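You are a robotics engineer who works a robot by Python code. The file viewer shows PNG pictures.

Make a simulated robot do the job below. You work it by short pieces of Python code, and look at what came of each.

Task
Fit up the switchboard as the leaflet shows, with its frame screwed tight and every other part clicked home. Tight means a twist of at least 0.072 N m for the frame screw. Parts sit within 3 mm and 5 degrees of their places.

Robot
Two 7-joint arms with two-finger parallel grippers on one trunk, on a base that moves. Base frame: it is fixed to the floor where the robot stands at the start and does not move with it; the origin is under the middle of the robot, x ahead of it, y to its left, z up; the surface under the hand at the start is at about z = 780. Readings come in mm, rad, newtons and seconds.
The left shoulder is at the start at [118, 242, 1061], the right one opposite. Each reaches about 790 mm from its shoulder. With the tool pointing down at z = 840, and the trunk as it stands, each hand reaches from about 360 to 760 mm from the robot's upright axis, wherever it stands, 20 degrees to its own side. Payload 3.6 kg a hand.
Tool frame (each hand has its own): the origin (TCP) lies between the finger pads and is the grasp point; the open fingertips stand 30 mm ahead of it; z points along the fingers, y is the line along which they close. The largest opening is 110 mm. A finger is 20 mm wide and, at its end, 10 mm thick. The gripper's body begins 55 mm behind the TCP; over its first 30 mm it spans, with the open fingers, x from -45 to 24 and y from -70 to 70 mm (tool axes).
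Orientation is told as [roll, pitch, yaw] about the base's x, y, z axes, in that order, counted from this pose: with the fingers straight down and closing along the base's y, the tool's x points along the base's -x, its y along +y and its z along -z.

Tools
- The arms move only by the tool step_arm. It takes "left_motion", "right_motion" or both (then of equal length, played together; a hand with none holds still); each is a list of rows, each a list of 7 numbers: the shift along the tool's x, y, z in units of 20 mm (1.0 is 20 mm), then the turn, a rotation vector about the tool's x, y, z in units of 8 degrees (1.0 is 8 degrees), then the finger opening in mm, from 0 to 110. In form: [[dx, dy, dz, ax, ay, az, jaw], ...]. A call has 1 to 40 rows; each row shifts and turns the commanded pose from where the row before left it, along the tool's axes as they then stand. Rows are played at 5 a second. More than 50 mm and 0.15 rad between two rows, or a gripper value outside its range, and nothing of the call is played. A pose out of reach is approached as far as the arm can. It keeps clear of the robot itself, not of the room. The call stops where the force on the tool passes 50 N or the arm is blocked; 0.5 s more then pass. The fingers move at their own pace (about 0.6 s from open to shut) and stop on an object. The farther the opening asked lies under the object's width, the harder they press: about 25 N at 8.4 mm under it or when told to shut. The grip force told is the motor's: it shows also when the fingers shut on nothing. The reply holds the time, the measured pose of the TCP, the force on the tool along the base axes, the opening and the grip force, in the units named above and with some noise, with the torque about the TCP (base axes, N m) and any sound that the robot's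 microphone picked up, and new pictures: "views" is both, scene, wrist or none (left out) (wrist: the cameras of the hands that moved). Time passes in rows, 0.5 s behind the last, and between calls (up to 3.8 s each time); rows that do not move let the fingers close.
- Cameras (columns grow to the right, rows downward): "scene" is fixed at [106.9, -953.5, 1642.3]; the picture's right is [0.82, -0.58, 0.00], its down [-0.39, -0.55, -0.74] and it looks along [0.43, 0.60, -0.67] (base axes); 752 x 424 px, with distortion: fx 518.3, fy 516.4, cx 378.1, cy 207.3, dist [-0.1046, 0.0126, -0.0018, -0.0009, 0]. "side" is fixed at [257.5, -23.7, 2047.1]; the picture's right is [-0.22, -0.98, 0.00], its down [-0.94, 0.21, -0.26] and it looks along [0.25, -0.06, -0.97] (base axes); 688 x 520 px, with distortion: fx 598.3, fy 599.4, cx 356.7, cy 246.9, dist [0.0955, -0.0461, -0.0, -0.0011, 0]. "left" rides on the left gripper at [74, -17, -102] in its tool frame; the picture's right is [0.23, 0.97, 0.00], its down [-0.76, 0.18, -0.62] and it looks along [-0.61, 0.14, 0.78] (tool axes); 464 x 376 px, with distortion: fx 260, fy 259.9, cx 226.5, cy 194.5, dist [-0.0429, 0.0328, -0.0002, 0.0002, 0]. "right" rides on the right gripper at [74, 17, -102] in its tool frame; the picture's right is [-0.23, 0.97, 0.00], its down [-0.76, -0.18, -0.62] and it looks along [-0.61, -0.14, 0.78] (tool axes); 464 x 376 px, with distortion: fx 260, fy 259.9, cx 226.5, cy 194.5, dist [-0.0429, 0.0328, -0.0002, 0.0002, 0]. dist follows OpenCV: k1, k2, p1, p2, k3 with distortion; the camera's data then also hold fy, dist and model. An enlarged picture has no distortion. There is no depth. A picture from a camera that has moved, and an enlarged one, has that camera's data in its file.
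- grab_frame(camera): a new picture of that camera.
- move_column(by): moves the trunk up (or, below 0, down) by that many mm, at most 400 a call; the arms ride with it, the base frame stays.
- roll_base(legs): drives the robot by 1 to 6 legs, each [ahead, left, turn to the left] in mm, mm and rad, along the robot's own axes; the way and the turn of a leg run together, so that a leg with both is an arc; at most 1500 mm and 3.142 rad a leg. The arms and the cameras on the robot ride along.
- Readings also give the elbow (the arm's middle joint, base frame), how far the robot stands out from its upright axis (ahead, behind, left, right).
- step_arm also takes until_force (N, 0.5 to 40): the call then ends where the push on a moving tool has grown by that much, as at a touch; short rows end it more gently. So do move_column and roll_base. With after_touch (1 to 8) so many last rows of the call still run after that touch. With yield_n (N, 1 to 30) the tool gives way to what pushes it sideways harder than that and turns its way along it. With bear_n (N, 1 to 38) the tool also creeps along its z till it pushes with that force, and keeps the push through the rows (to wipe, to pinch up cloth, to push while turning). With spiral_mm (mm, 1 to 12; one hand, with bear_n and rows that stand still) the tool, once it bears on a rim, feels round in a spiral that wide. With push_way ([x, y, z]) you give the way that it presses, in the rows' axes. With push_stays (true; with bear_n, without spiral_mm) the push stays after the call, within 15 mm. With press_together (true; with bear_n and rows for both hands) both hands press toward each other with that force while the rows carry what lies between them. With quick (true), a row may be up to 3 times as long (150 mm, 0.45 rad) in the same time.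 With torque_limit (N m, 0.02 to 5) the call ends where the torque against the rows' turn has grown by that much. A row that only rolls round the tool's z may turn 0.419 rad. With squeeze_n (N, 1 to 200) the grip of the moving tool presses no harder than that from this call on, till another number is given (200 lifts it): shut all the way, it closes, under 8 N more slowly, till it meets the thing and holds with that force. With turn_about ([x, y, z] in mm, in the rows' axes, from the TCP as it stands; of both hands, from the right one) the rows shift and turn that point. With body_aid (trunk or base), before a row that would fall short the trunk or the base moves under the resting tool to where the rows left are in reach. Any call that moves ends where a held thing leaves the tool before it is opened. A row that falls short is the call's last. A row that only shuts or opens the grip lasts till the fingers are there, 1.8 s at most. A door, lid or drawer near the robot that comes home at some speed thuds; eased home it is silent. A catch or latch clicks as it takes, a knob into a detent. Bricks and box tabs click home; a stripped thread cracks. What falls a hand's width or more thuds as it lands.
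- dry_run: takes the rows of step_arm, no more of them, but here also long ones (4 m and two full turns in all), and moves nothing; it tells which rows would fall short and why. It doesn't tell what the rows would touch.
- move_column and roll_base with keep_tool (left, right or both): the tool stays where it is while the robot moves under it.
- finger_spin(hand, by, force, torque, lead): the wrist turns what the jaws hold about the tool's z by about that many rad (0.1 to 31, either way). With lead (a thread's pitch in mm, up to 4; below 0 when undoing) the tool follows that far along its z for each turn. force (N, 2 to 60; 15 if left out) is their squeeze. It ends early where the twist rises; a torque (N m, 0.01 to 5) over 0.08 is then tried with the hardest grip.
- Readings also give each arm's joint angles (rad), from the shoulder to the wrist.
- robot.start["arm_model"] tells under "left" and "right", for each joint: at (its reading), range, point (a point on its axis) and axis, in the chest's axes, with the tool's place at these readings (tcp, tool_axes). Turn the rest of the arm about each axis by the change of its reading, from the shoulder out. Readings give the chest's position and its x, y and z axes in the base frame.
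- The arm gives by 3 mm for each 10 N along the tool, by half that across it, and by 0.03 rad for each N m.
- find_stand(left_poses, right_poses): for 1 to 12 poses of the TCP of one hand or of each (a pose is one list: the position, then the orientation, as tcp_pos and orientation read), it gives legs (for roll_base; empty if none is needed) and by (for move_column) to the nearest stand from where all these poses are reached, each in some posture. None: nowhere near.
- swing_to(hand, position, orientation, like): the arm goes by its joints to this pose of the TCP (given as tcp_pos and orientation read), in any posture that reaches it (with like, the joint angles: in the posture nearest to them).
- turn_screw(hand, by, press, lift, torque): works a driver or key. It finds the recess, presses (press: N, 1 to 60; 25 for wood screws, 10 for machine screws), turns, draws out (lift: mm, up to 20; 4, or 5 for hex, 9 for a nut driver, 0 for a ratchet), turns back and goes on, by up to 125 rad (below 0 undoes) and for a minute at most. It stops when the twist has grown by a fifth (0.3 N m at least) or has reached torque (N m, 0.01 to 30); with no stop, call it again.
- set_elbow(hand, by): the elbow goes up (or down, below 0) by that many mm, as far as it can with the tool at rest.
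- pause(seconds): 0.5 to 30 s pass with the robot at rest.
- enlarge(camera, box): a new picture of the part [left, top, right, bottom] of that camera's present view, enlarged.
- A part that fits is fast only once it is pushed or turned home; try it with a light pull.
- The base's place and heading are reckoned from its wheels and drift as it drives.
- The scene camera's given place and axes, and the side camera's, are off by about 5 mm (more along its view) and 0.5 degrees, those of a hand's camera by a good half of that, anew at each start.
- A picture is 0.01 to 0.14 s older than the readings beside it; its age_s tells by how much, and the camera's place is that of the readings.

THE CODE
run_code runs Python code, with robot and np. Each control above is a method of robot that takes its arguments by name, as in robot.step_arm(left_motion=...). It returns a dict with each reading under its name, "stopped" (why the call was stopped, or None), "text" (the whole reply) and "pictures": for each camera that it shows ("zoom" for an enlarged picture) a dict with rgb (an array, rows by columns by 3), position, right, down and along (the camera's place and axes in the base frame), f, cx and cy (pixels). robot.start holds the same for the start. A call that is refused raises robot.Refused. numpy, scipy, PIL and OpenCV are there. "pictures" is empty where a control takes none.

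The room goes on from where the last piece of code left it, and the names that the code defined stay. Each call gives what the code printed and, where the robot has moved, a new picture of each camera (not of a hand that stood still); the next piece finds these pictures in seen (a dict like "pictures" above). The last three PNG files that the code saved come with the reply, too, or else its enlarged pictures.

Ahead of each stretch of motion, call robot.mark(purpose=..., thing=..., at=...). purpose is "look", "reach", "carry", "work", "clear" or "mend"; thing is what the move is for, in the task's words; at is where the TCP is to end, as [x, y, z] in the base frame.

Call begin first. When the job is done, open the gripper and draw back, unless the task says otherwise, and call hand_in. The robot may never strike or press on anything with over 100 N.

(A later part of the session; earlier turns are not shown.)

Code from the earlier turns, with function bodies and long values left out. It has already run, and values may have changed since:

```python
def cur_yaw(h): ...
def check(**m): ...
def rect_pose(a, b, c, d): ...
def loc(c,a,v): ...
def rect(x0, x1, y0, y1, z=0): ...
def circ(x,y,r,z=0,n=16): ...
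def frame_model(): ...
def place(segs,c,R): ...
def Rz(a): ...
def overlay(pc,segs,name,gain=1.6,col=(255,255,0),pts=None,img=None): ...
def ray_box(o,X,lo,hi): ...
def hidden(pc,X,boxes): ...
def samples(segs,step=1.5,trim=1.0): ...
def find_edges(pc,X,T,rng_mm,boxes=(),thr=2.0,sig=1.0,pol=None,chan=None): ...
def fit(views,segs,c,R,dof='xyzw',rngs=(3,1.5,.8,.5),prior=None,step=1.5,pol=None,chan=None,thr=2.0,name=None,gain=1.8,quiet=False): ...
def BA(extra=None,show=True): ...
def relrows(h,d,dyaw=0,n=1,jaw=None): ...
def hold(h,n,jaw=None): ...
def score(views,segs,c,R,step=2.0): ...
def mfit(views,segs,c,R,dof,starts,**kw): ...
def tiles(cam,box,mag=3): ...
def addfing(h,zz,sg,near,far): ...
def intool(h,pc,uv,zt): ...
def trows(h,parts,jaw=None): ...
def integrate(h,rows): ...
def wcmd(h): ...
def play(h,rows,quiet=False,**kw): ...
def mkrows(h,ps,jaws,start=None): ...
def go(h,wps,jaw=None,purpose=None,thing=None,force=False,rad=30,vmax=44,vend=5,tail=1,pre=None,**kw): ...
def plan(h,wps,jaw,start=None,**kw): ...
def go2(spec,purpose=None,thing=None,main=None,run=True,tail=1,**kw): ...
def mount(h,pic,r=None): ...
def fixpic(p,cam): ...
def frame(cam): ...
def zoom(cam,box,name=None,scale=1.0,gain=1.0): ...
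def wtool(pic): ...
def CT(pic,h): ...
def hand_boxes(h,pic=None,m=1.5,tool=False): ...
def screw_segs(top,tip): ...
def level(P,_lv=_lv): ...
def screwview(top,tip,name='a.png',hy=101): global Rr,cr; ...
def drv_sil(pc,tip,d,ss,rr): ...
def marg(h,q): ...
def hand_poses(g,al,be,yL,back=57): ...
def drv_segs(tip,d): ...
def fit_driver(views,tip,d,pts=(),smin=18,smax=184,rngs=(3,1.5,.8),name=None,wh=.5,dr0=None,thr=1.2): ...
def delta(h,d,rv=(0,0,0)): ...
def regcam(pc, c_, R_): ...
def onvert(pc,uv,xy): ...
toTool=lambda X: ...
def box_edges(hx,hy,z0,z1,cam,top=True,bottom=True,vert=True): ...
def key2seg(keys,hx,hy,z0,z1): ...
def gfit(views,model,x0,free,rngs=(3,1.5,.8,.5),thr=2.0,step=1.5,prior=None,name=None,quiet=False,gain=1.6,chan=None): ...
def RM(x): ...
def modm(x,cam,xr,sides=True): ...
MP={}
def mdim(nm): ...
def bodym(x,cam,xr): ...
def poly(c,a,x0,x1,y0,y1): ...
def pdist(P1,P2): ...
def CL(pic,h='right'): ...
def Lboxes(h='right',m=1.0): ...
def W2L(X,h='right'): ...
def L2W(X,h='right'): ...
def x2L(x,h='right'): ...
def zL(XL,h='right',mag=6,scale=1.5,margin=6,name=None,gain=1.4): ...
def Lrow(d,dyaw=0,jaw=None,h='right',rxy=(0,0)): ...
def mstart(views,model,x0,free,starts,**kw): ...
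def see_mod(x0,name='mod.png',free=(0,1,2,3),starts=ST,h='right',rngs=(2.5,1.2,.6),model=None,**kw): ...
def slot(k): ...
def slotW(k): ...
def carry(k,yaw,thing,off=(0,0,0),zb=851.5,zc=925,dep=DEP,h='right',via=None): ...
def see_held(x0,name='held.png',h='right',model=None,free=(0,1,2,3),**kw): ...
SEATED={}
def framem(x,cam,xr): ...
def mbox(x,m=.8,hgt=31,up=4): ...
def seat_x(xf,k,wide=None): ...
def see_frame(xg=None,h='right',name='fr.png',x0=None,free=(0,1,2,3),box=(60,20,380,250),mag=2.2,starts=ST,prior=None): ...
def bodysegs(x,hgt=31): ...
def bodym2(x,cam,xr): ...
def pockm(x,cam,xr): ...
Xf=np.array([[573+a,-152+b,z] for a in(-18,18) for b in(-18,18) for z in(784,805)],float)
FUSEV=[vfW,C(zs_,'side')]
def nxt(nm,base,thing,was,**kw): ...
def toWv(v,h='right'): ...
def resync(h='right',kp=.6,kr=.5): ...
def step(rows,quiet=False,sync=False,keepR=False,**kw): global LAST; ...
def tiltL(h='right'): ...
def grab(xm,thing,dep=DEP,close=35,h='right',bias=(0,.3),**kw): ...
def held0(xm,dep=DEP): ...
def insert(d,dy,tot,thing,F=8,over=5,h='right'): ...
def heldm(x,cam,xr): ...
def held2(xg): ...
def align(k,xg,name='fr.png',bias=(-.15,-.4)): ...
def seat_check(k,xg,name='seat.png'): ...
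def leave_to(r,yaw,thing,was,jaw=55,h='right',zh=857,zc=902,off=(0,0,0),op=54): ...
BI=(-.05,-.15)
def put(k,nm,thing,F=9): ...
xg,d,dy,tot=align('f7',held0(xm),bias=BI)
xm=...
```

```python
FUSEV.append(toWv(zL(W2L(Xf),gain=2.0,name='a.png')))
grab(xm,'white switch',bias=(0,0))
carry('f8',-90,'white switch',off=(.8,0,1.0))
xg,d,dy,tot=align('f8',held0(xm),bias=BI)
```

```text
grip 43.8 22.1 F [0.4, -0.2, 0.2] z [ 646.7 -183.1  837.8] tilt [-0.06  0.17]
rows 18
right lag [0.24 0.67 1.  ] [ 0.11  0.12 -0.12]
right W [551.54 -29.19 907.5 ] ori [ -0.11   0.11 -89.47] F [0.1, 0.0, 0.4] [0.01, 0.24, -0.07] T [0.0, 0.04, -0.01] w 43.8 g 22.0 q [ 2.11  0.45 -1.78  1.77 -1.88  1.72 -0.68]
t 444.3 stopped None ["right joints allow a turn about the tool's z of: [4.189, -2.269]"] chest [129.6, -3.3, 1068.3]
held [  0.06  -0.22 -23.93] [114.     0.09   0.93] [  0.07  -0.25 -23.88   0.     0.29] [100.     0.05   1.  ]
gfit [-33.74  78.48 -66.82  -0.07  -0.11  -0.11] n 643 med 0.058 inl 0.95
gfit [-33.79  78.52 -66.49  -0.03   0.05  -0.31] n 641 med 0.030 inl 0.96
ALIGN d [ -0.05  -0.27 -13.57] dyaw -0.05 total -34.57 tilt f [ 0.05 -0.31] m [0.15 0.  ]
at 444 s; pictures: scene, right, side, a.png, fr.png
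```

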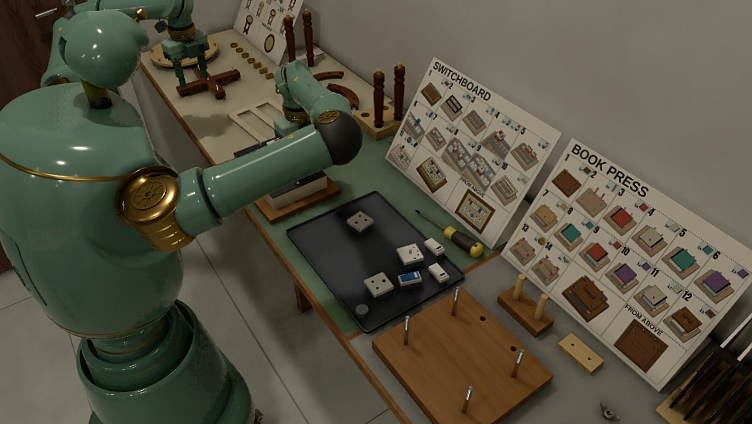

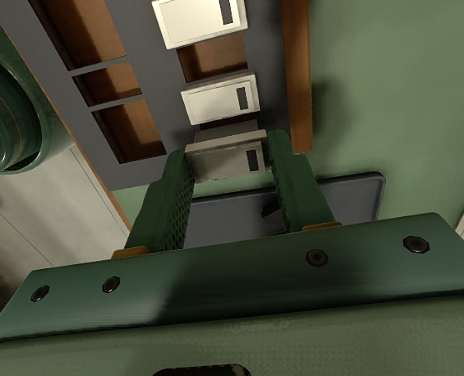

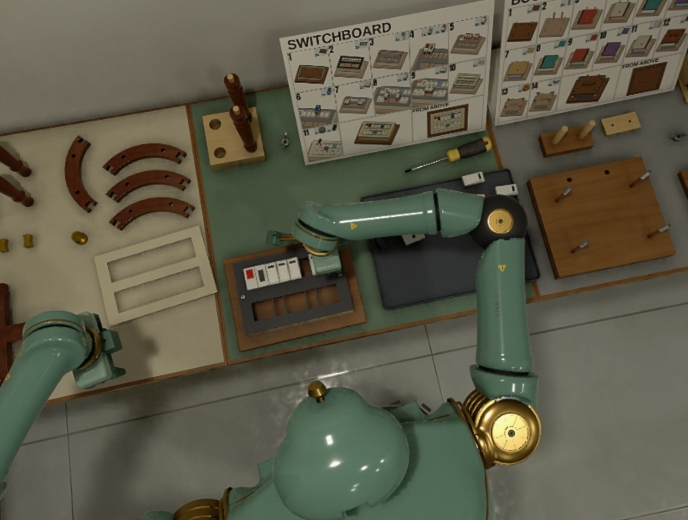

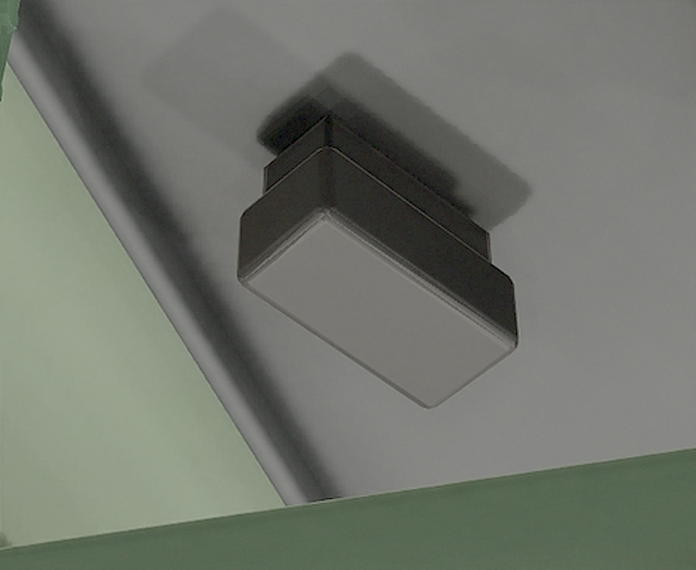

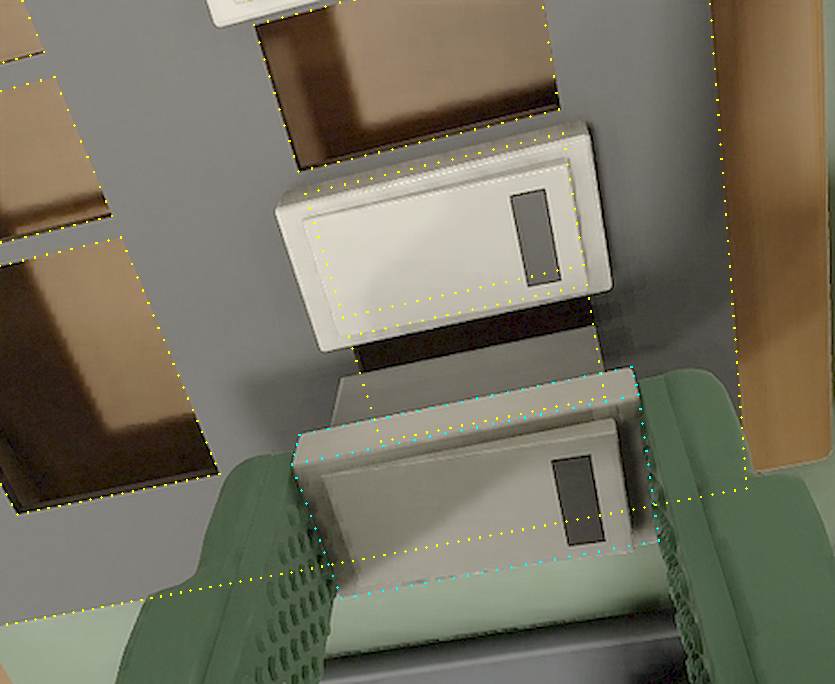

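```python
if put('f8','m3','white switch'): xm=nxt('blue',-90,'blue switch','white switch',jaw=51)
```

```text
down 34.1 of 34.6 F [-1.4, -0.7, 2.4] ['heard: snap'] stopped in row 13 (r / 13
gfit [-33.84  78.89 -32.15  -0.1   -0.11   0.  ] n 588 med 0.032 inl 0.97
SEAT f8 [ 0.15 -0.33  0.09] dyaw 0.1
OK
rows 14
right lag [-0.35 -0.07  0.2 ] [0.29 0.14 0.03]
right W [ 568.65 -424.12  857.2 ] ori [  -0.23    0.23 -109.63] F [-0.4, -0.3, 0.1]  T [-0.03, 0.0, -0.02] w 51.0 g 0.0 q [ 2.19  1.42 -2.01  1.76 -2.08  1.76 -1.3 ]
t 451.7 stopped None ["right joints allow a turn about the tool's z of: [4.189, -1.745]"] chest [129.5, -3.6, 1068.3]
pred [  0.47   0.02 -41.9   -0.03  -0.23  -0.23  22.5   11.     8.  ]
gfit [  1.9    1.   -41.98  -0.08  -0.23  -0.23  22.5   11.     8.  ] n 127 med 0.027 inl 0.95
at 452 s; pictures: scene, right, side, seat.png, mod.png
```

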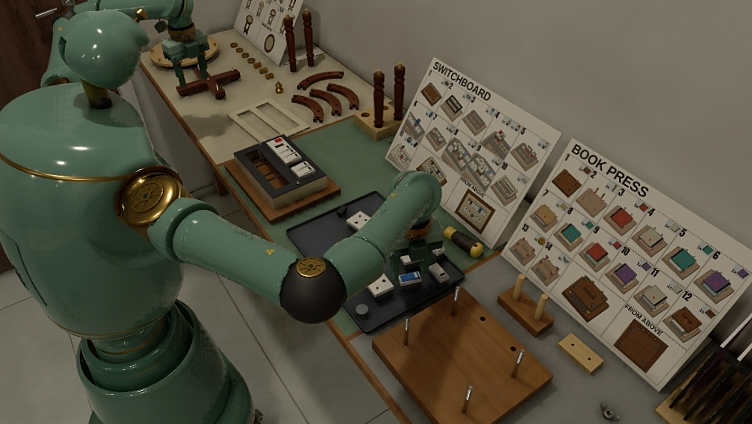

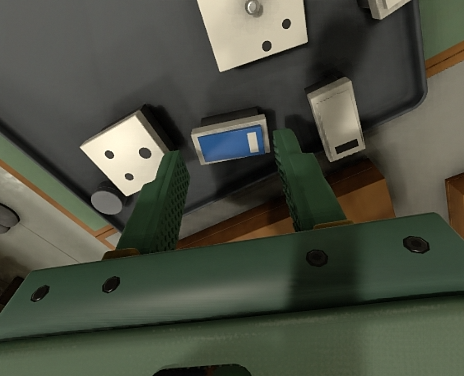

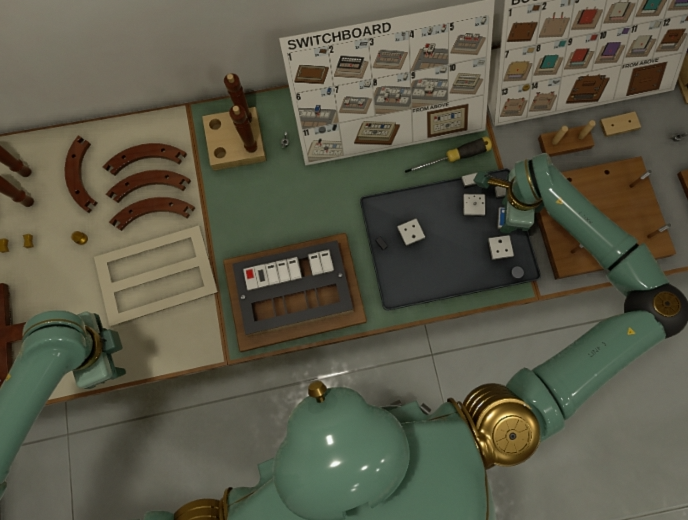

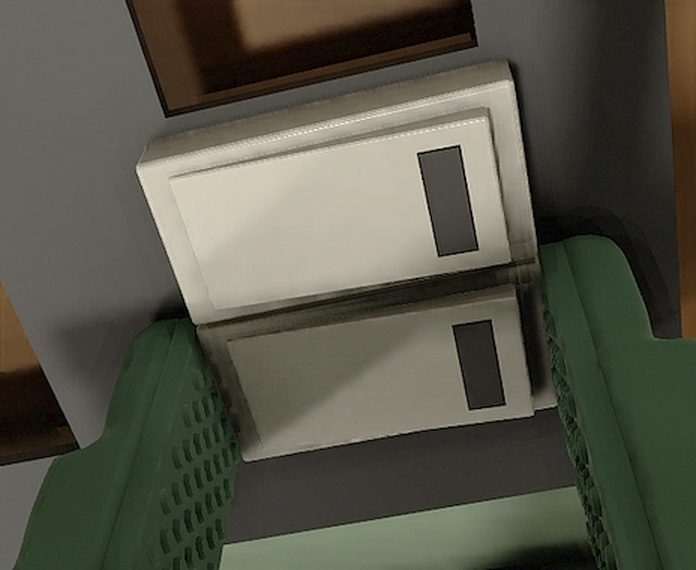

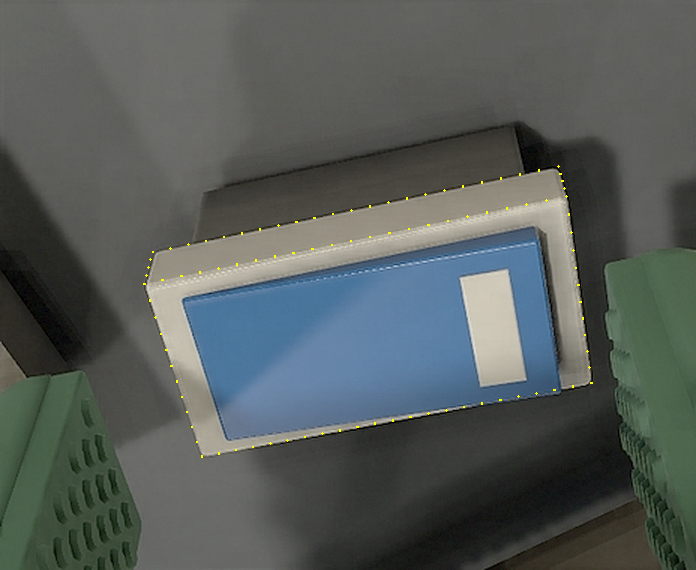

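```python
grab(xm,'blue switch',bias=(0,0))
carry('f6',-90,'blue switch',off=(.6,0,1.0))
xg,d,dy,tot=align('f6',held0(xm),bias=BI)
```

```text
grip 43.8 22.2 F [-0.4, -0.4, 1.3] z [ 570.3 -424.3  836.8] tilt [-0.11 -0.11]
rows 17
right lag [ 0.02 -0.43 -1.4 ] [ 0.06  0.   -0.35]
right W [550.6   14.71 905.1 ] ori [ -0.     0.06 -89.7 ] F [0.8, 0.8, -1.0] [0.15, -0.08, -0.26] T [-0.01, -0.01, 0.0] w 43.8 g 22.4 q [ 2.08  0.31 -1.76  1.66 -1.89  1.73 -0.65]
t 457.0 stopped None ["right joints allow a turn about the tool's z of: [4.189, -2.269]"] chest [129.5, -3.3, 1068.5]
held [  0.04  -0.98 -23.45] [116.     0.07   0.92] [  0.07  -0.98 -23.49   0.     0.19] [100.     0.05   0.97]
gfit [-33.54  33.57 -64.1    0.07  -0.06   0.  ] n 687 med 0.047 inl 0.98
gfit [-33.58  33.54 -64.2    0.11  -0.1   -0.15] n 706 med 0.026 inl 0.88
ALIGN d [  0.29   0.64 -11.59] dyaw 0.09 total -32.59 tilt f [-0.1  -0.15] m [0.09 0.  ]
at 457 s; pictures: scene, right, side, fr.png
```

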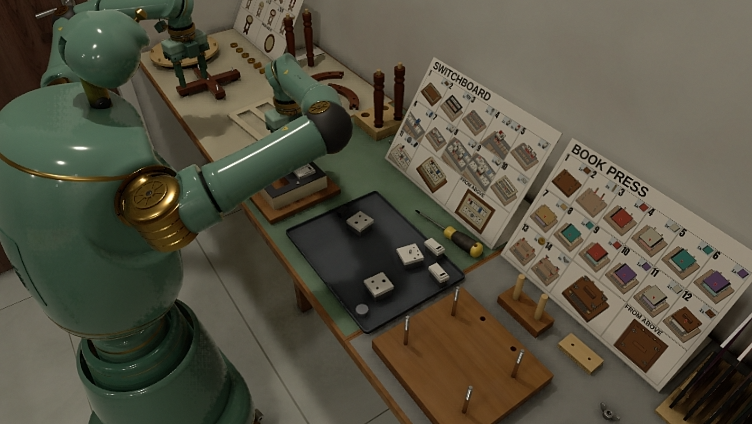

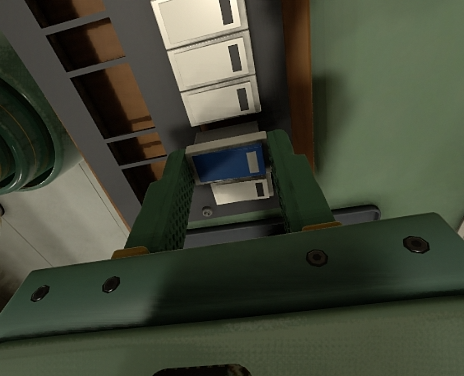

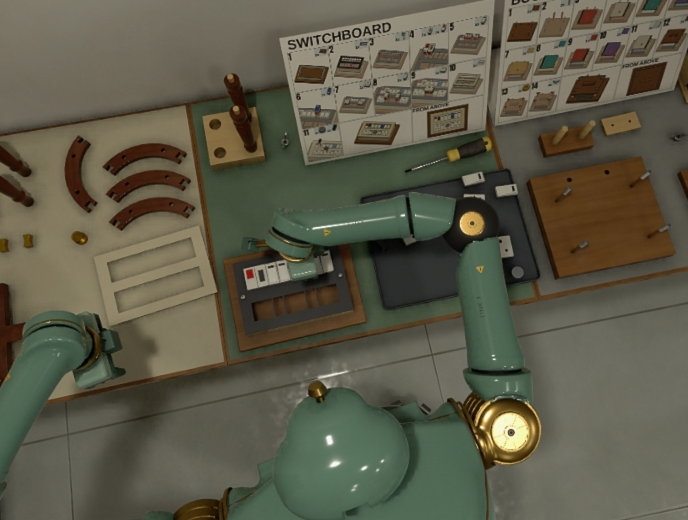

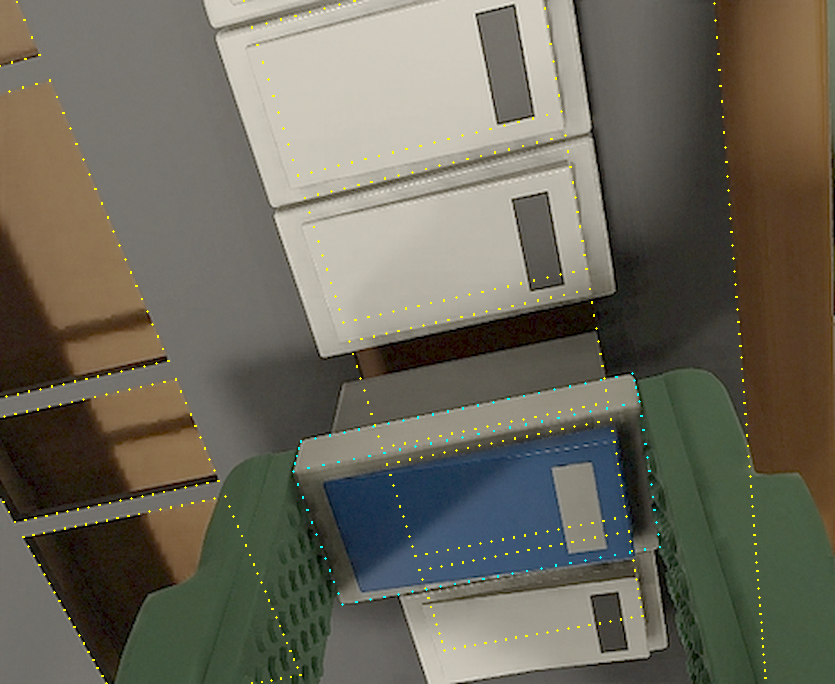

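```python
if put('f6','blue','blue switch'): xm=nxt('sB',-90,'socket','blue switch')
```

```text
down 32.9 of 32.6 F [1.3, 2.9, 1.9] ['heard: snap'] stopped in row 13 (r / 13
gfit [-33.7   33.36 -31.7   -0.39  -0.06  -0.  ] n 452 med 0.039 inl 0.98
SEAT f6 [ 0.09 -0.36  0.2 ] dyaw 0.39
OK
rows 14
right lag [ 1.63 -1.19  0.1 ] [0.12 0.05 0.24]
right W [ 509.58 -400.83  857.1 ] ori [ -0.06   0.11 -94.79] F [0.0, 0.6, 0.1]  T [0.03, -0.02, -0.01] w 55.4 g 0.0 q [ 2.24  1.56 -2.01  2.05 -2.17  1.84 -1.44]
t 464.2 stopped None ["right joints allow a turn about the tool's z of: [4.363, -1.571]"] chest [129.3, -3.6, 1068.5]
pred [ -1.68   0.97 -41.8   -0.24  -0.11  -0.06  22.5   22.25   8.  ]
gfit [ -0.33   0.02 -42.45  -0.22  -0.11  -0.06  22.5   22.25   8.  ] n 158 med 0.012 inl 0.96
at 464 s; pictures: scene, right, side, seat.png, mod.png
```

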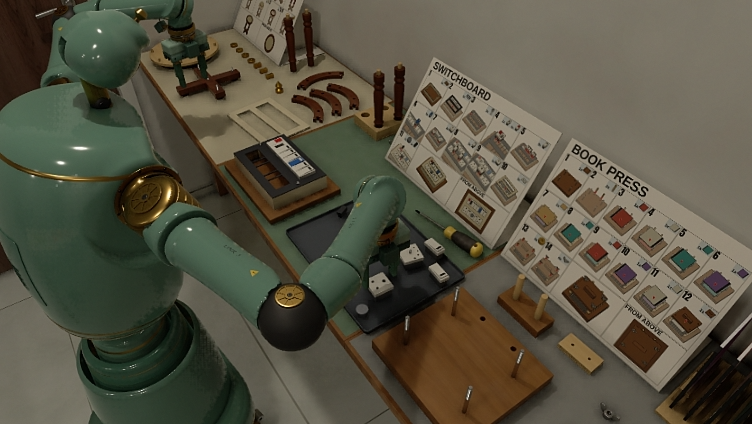

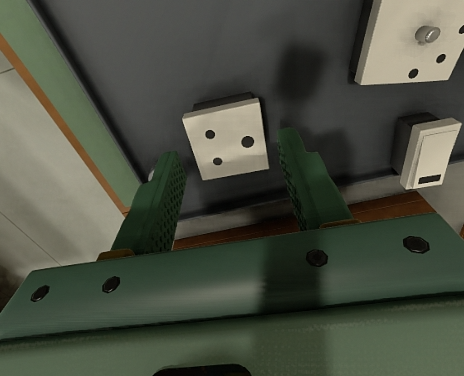

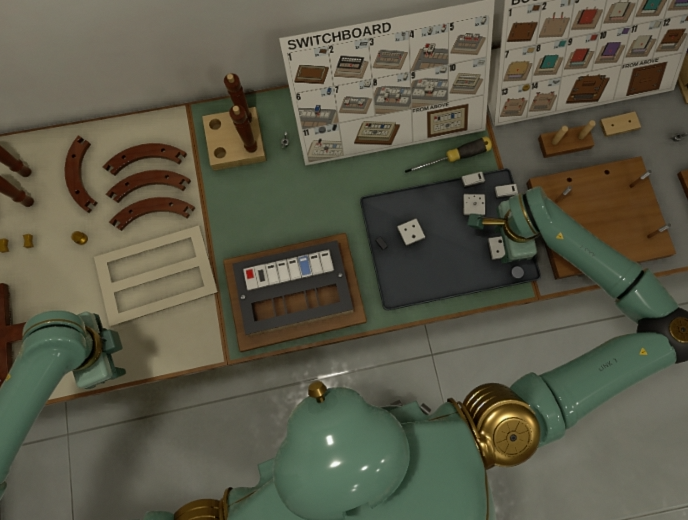

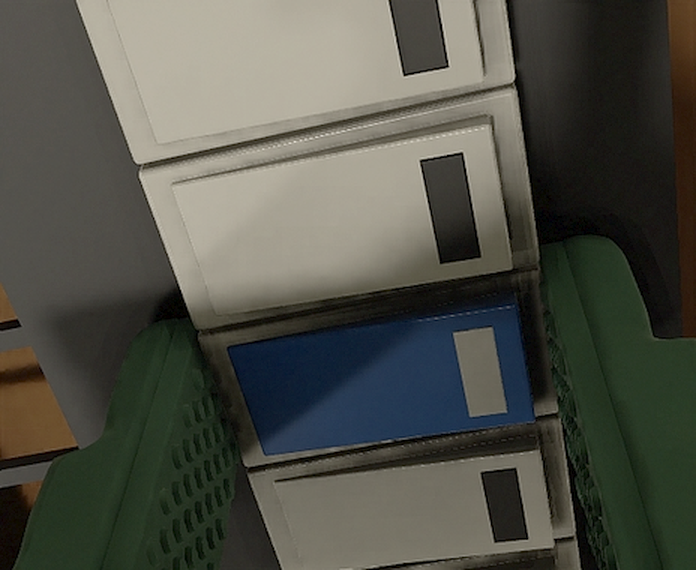

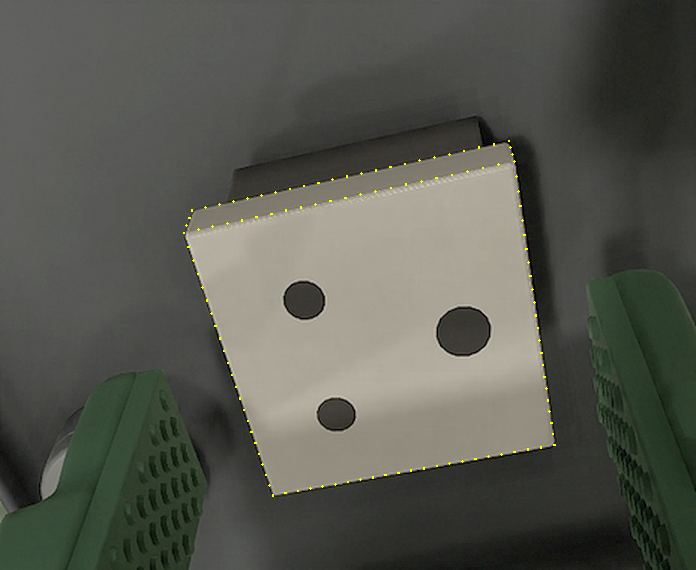

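```python
grab(xm,'socket',bias=(0,0))
carry('n5',-90,'socket',off=(.6,0,0),zb=849)
xg,d,dy,tot=align('n5',held0(xm),bias=BI)
```

```text
grip 44.0 22.1 F [-0.1, -0.6, -1.0] z [ 509.  -398.8  837.8] tilt [-0.06 -0.03]
rows 16
right lag [ 1.38  0.09 -0.6 ] [-0.06 -0.06 -0.29]
right W [484.55 -19.3  902.4 ] ori [  0.06  -0.06 -89.64] F [0.0, 0.1, -0.1] [0.21, 0.42, -0.5] T [-0.01, 0.04, 0.0] w 44.0 g 22.6 q [ 2.08  0.44 -1.73  2.   -1.93  1.72 -0.44]
t 469.0 stopped None ["right joints allow a turn about the tool's z of: [4.014, -2.618]"] chest [128.5, -3.5, 1070.5]
held [  0.    -0.66 -22.28] [153.     0.05   0.92] [ -0.04  -1.06 -23.31   0.     0.24] [107.     0.05   1.  ]
gfit [ 32.68  67.7  -61.05   0.08   0.06   0.06] n 507 med 0.025 inl 0.97
gfit [ 32.61  67.75 -61.1    0.17  -0.05  -0.02] n 519 med 0.020 inl 0.95
ALIGN d [-1.14  0.8  -9.27] dyaw 0.13 total -30.27 tilt f [-0.05 -0.02] m [0.12 0.  ]
at 469 s; pictures: scene, right, side, fr.png
```

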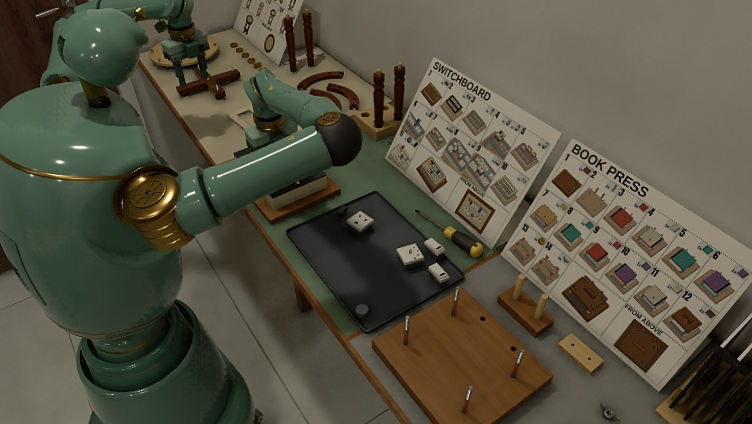

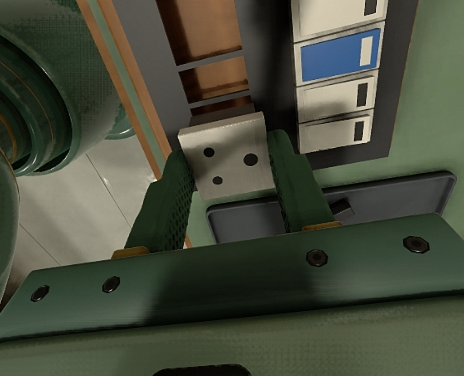

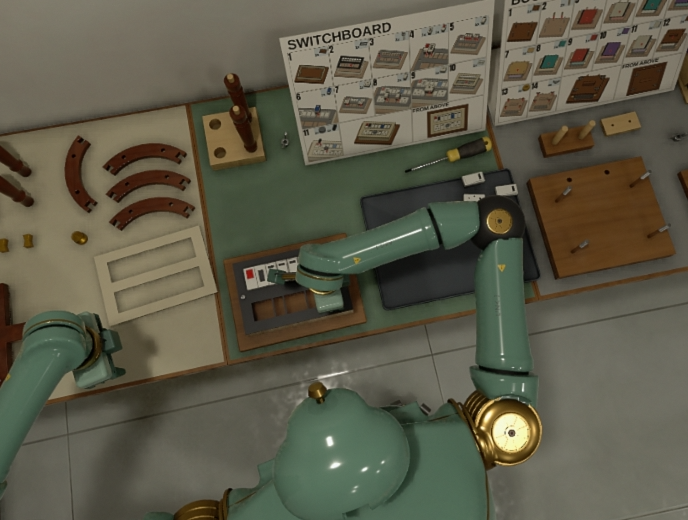

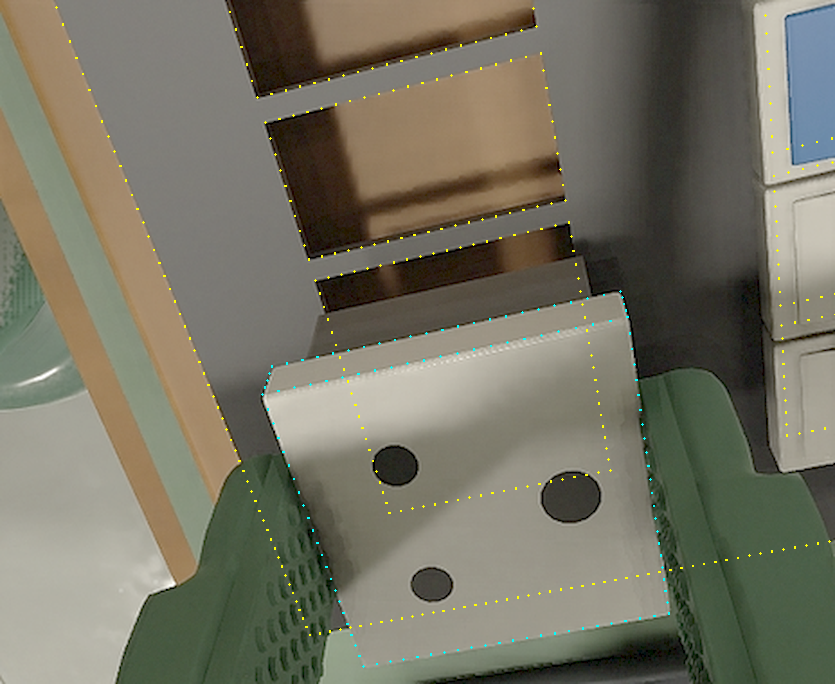

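```python
MP['sA'][3]=MP['sA'][3]%360
print(MP['sA'][3]-270)
if put('n5','sB','socket'): xm=nxt('sA',-270,'socket','socket')
```

```text
-79.3564987380058
down 31.0 of 30.3 F [1.6, -2.7, 2.5] ['heard: snap'] stopped in row 12 (r / 12
gfit [ 33.84  66.95 -30.59   0.12   0.23   0.11] n 542 med 0.044 inl 0.89
SEAT n5 [-0.11 -0.21 -0.  ] dyaw -0.12
OK
rows 10
right lag [ 0.32 -0.67 -0.1 ] [ 0.09 -0.16  0.09]
right W [ 582.85 -222.44  856.9 ] ori [  0.17   0.06 -79.27] F [0.3, -0.3, 0.2]  T [0.01, 0.01, -0.01] w 55.3 g 0.1 q [ 2.09  0.96 -1.95  1.88 -1.97  1.63 -1.22]
t 475.9 stopped None ["right joints allow a turn about the tool's z of: [4.363, -1.745]"] chest [128.4, -3.5, 1070.5]
pred [ -0.31   0.68 -41.6  179.91   0.06  -0.17  22.5   22.25   8.  ]
gfit [  0.59   0.33 -42.77 179.96   0.06  -0.17  22.5   22.25   8.  ] n 158 med 0.022 inl 0.96
at 476 s; pictures: scene, right, side, seat.png, mod.png
```

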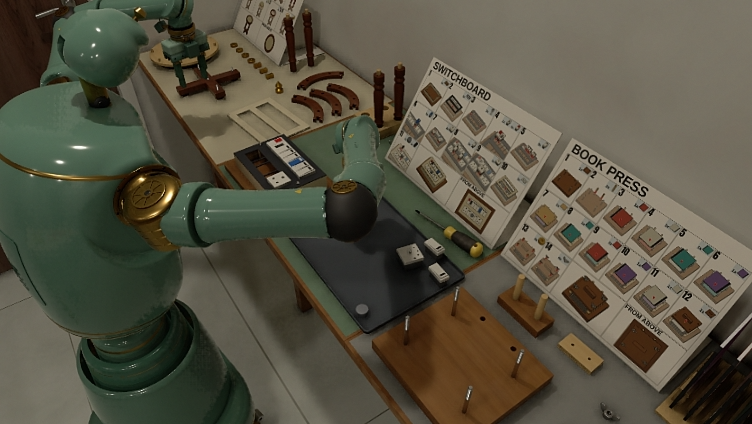

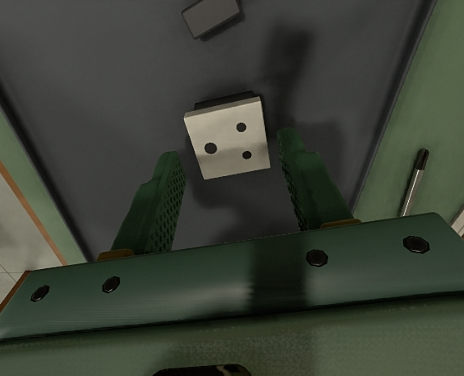

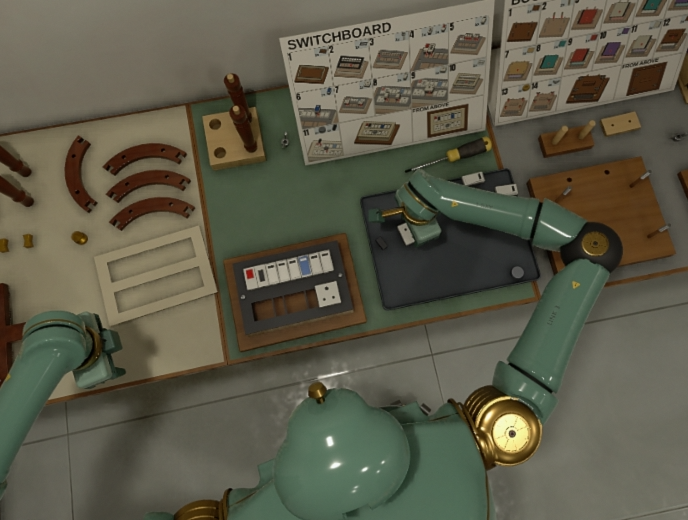

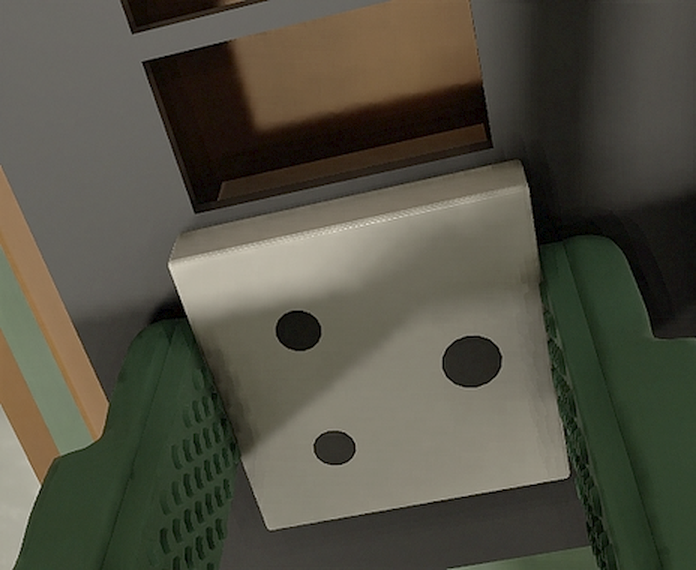

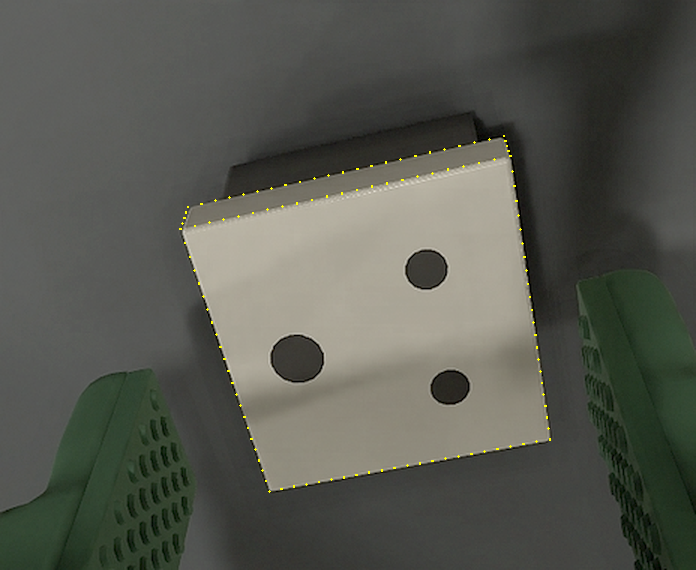

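```python
grab(xm,'socket',bias=(0,0))
carry('n1',-270,'socket',off=(.4,0,.5),zb=849)
xg,d,dy,tot=align('n1',held0(xm),bias=BI)
```

```text
grip 44.2 21.6 F [-0.5, -0.1, 1.7] z [ 582.3 -221.3  836.8] tilt [-0.03  0.09]
rows 29
right lag [ 0.11  0.8  -0.6 ] [-0.12  0.06 -0.09]
right W [481.55 116.41 902.9 ] ori [ 0.06  0.11 90.56] F [-0.6, 0.6, -0.1] [-0.19, -0.03, -0.53] T [0.0, -0.03, -0.01] w 44.2 g 21.9 q [ 1.84  0.01 -1.47  1.57 -2.27  2.06  2.56]
t 483.7 stopped None ["right joints allow a turn about the tool's z of: [0.698, -5.76]"] chest [129.0, -2.9, 1068.2]
held [  0.05  -0.87 -23.29] [150.     0.06   0.93] [  0.03  -1.33 -24.45 180.     0.15] [107.     0.02   0.95]
gfit [ -33.97   68.14  -62.46 -180.19    0.11   -0.06] n 557 med 0.041 inl 0.95
gfit [ -34.     68.17  -62.45 -180.19    0.19    0.06] n 549 med 0.037 inl 0.94
ALIGN d [-0.4   1.53 -9.41] dyaw -0.19 total -30.41 tilt f [0.19 0.06] m [0.08 0.  ]
at 484 s; pictures: scene, right, side, fr.png
```

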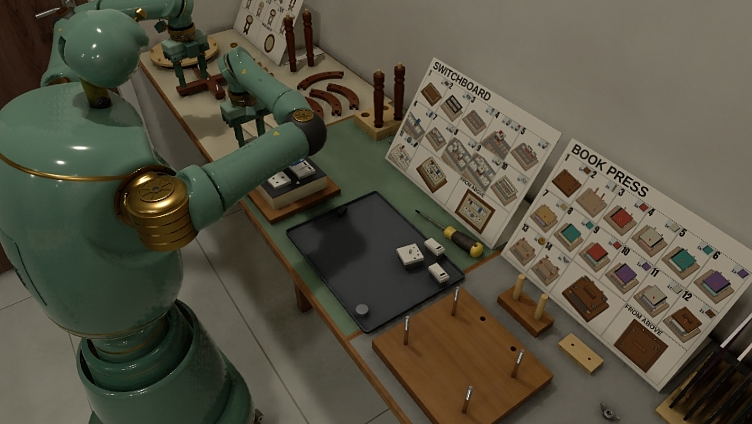

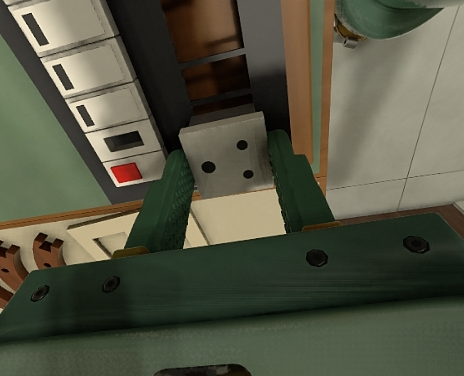

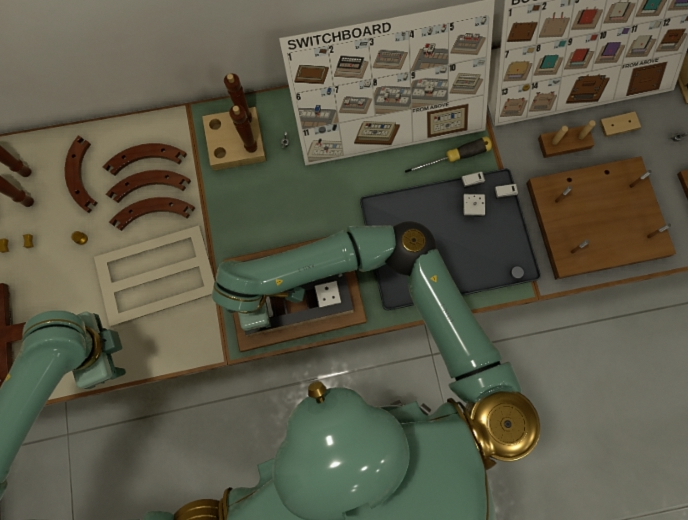

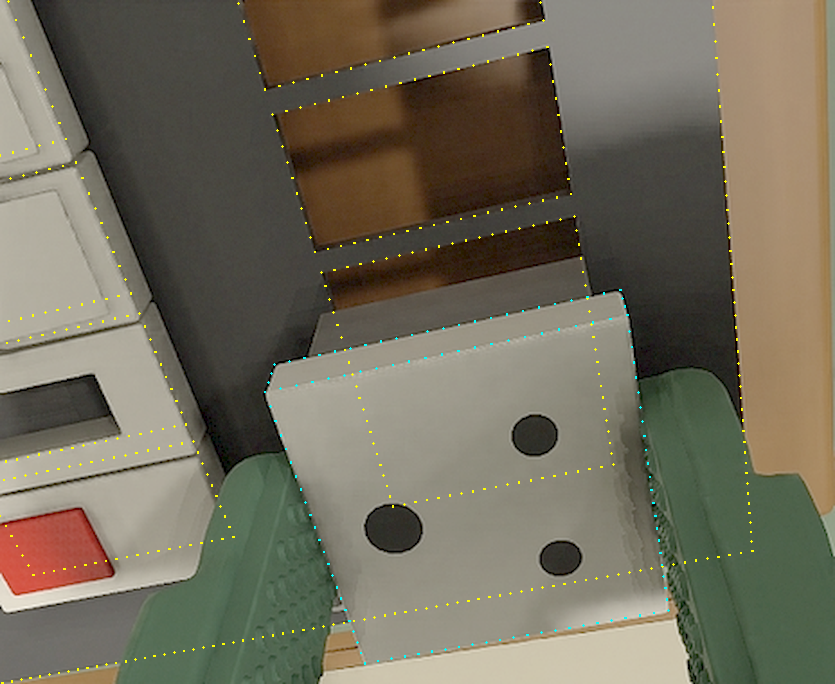

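```python
d[1]-=.15
if put('n1','sA','socket'): xm=nxt('m5',-90,'white switch','socket')
```

```text
down 29.4 of 30.4 F [-0.9, -1.4, 2.7] ['heard: snap'] stopped in row 12 (r / 12
gfit [ -33.86   66.56  -32.29 -180.08    0.23   -0.06] n 451 med 0.044 inl 0.97
SEAT n1 [-0.09  0.15  0.18] dyaw 0.08
OK
rows 17
right lag [-0.19 -0.32 -2.  ] [0.05 0.17 0.19]
right W [ 669.91 -384.47  855.  ] ori [  -0.06   -0.17 -178.05] F [0.2, -0.1, -0.3]  T [-0.01, 0.0, 0.0] w 55.0 g 0.0 q [ 1.98  1.06 -1.83  1.33 -2.01  1.74 -0.17]
t 491.5 stopped None ["right joints allow a turn about the tool's z of: [3.316, -2.793]"] chest [129.0, -3.3, 1068.2]
pred [ -0.28   0.32 -39.7   -0.19   0.17  -0.06  22.5   11.     8.  ]
gfit [ -0.17   1.2  -41.72  -0.08   0.17  -0.06  22.5   11.     8.  ] n 117 med 0.024 inl 0.95
at 492 s; pictures: scene, right, side, seat.png, mod.png
```

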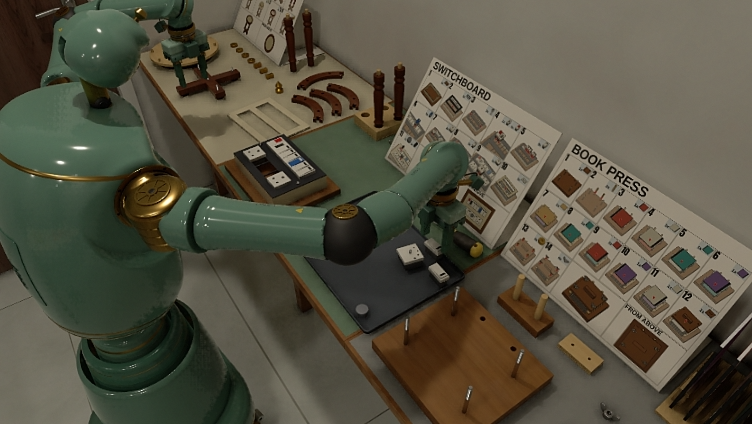

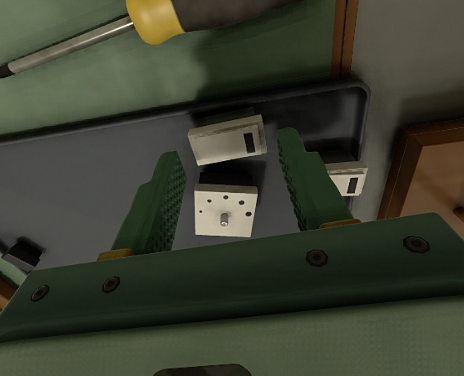

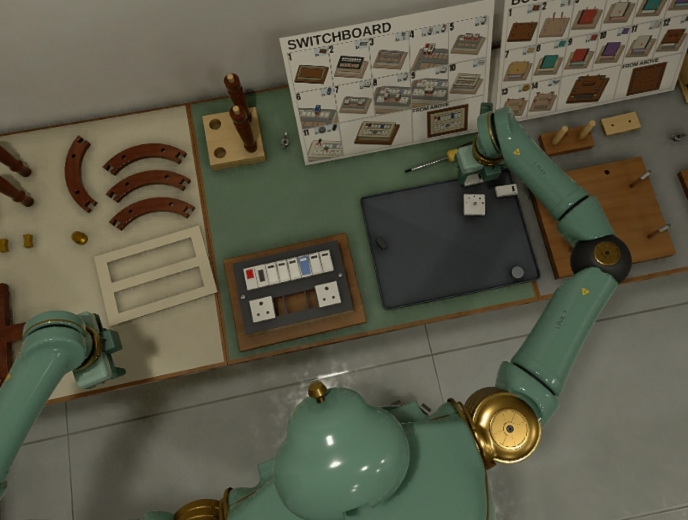

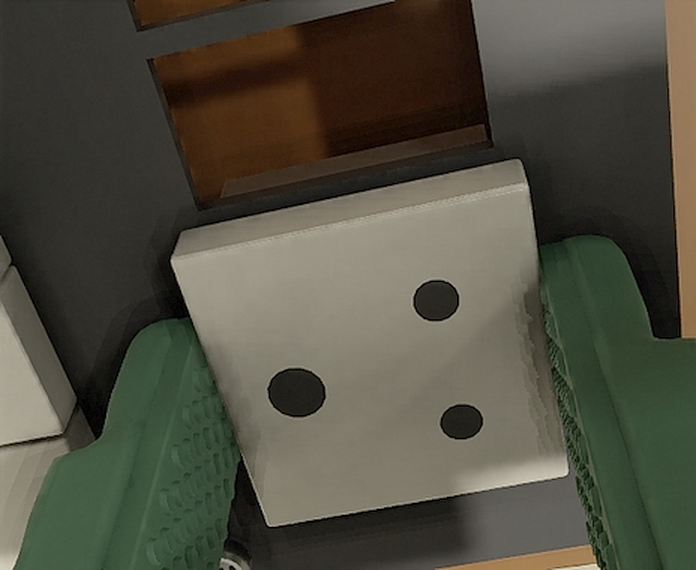

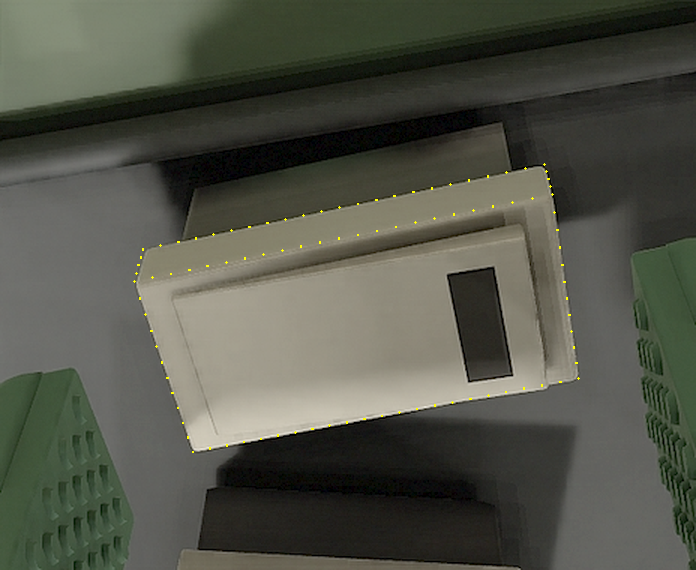

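```python
r=MP['reg'];REGV=zL(W2L(np.array([[r[0]+a,r[1]+b,z] for a in(-24,24) for b in(-24,24) for z in(815,826)])),name='a.png',gain=1.3,scale=2);REGx=x2L(r)
grab(xm,'white switch',bias=(0,-.2))
carry('n2',-90,'white switch',off=(.2,0,1.0))
xg,d,dy,tot=align('n2',held0(xm),bias=BI)
```

```text
grip 44.2 22.7 F [0.3, -0.7, -0.1] z [ 671.2 -385.1  837.3] tilt [ 0.09 -0.03]
rows 19
right lag [1.28 1.75 0.8 ] [-0.23 -0.   -0.23]
right W [482.9   83.61 907.3 ] ori [  0.    -0.23 -89.58] F [-0.8, 0.6, -0.4] [-0.16, -0.06, -0.17] T [0.04, -0.01, -0.01] w 44.2 g 22.1 q [ 2.06  0.11 -1.69  1.69 -1.91  1.76 -0.43]
t 497.3 stopped None ["right joints allow a turn about the tool's z of: [3.84, -2.618]"] chest [130.2, -3.0, 1067.1]
held [ -0.02   0.01 -23.31] [125.     0.08   0.83] [  0.02  -0.14 -23.68   0.     0.15] [105.     0.05   0.94]
gfit [ 32.99 -34.82 -66.46  -0.     0.23  -0.  ] n 429 med 0.023 inl 0.99
gfit [ 32.93 -34.89 -66.53   0.03   0.17  -0.12] n 431 med 0.021 inl 1.00
ALIGN d [ -0.99  -1.24 -13.92] dyaw 0.01 total -34.92 tilt f [ 0.17 -0.12] m [0.08 0.  ]
at 497 s; pictures: scene, right, side, a.png, fr.png
```

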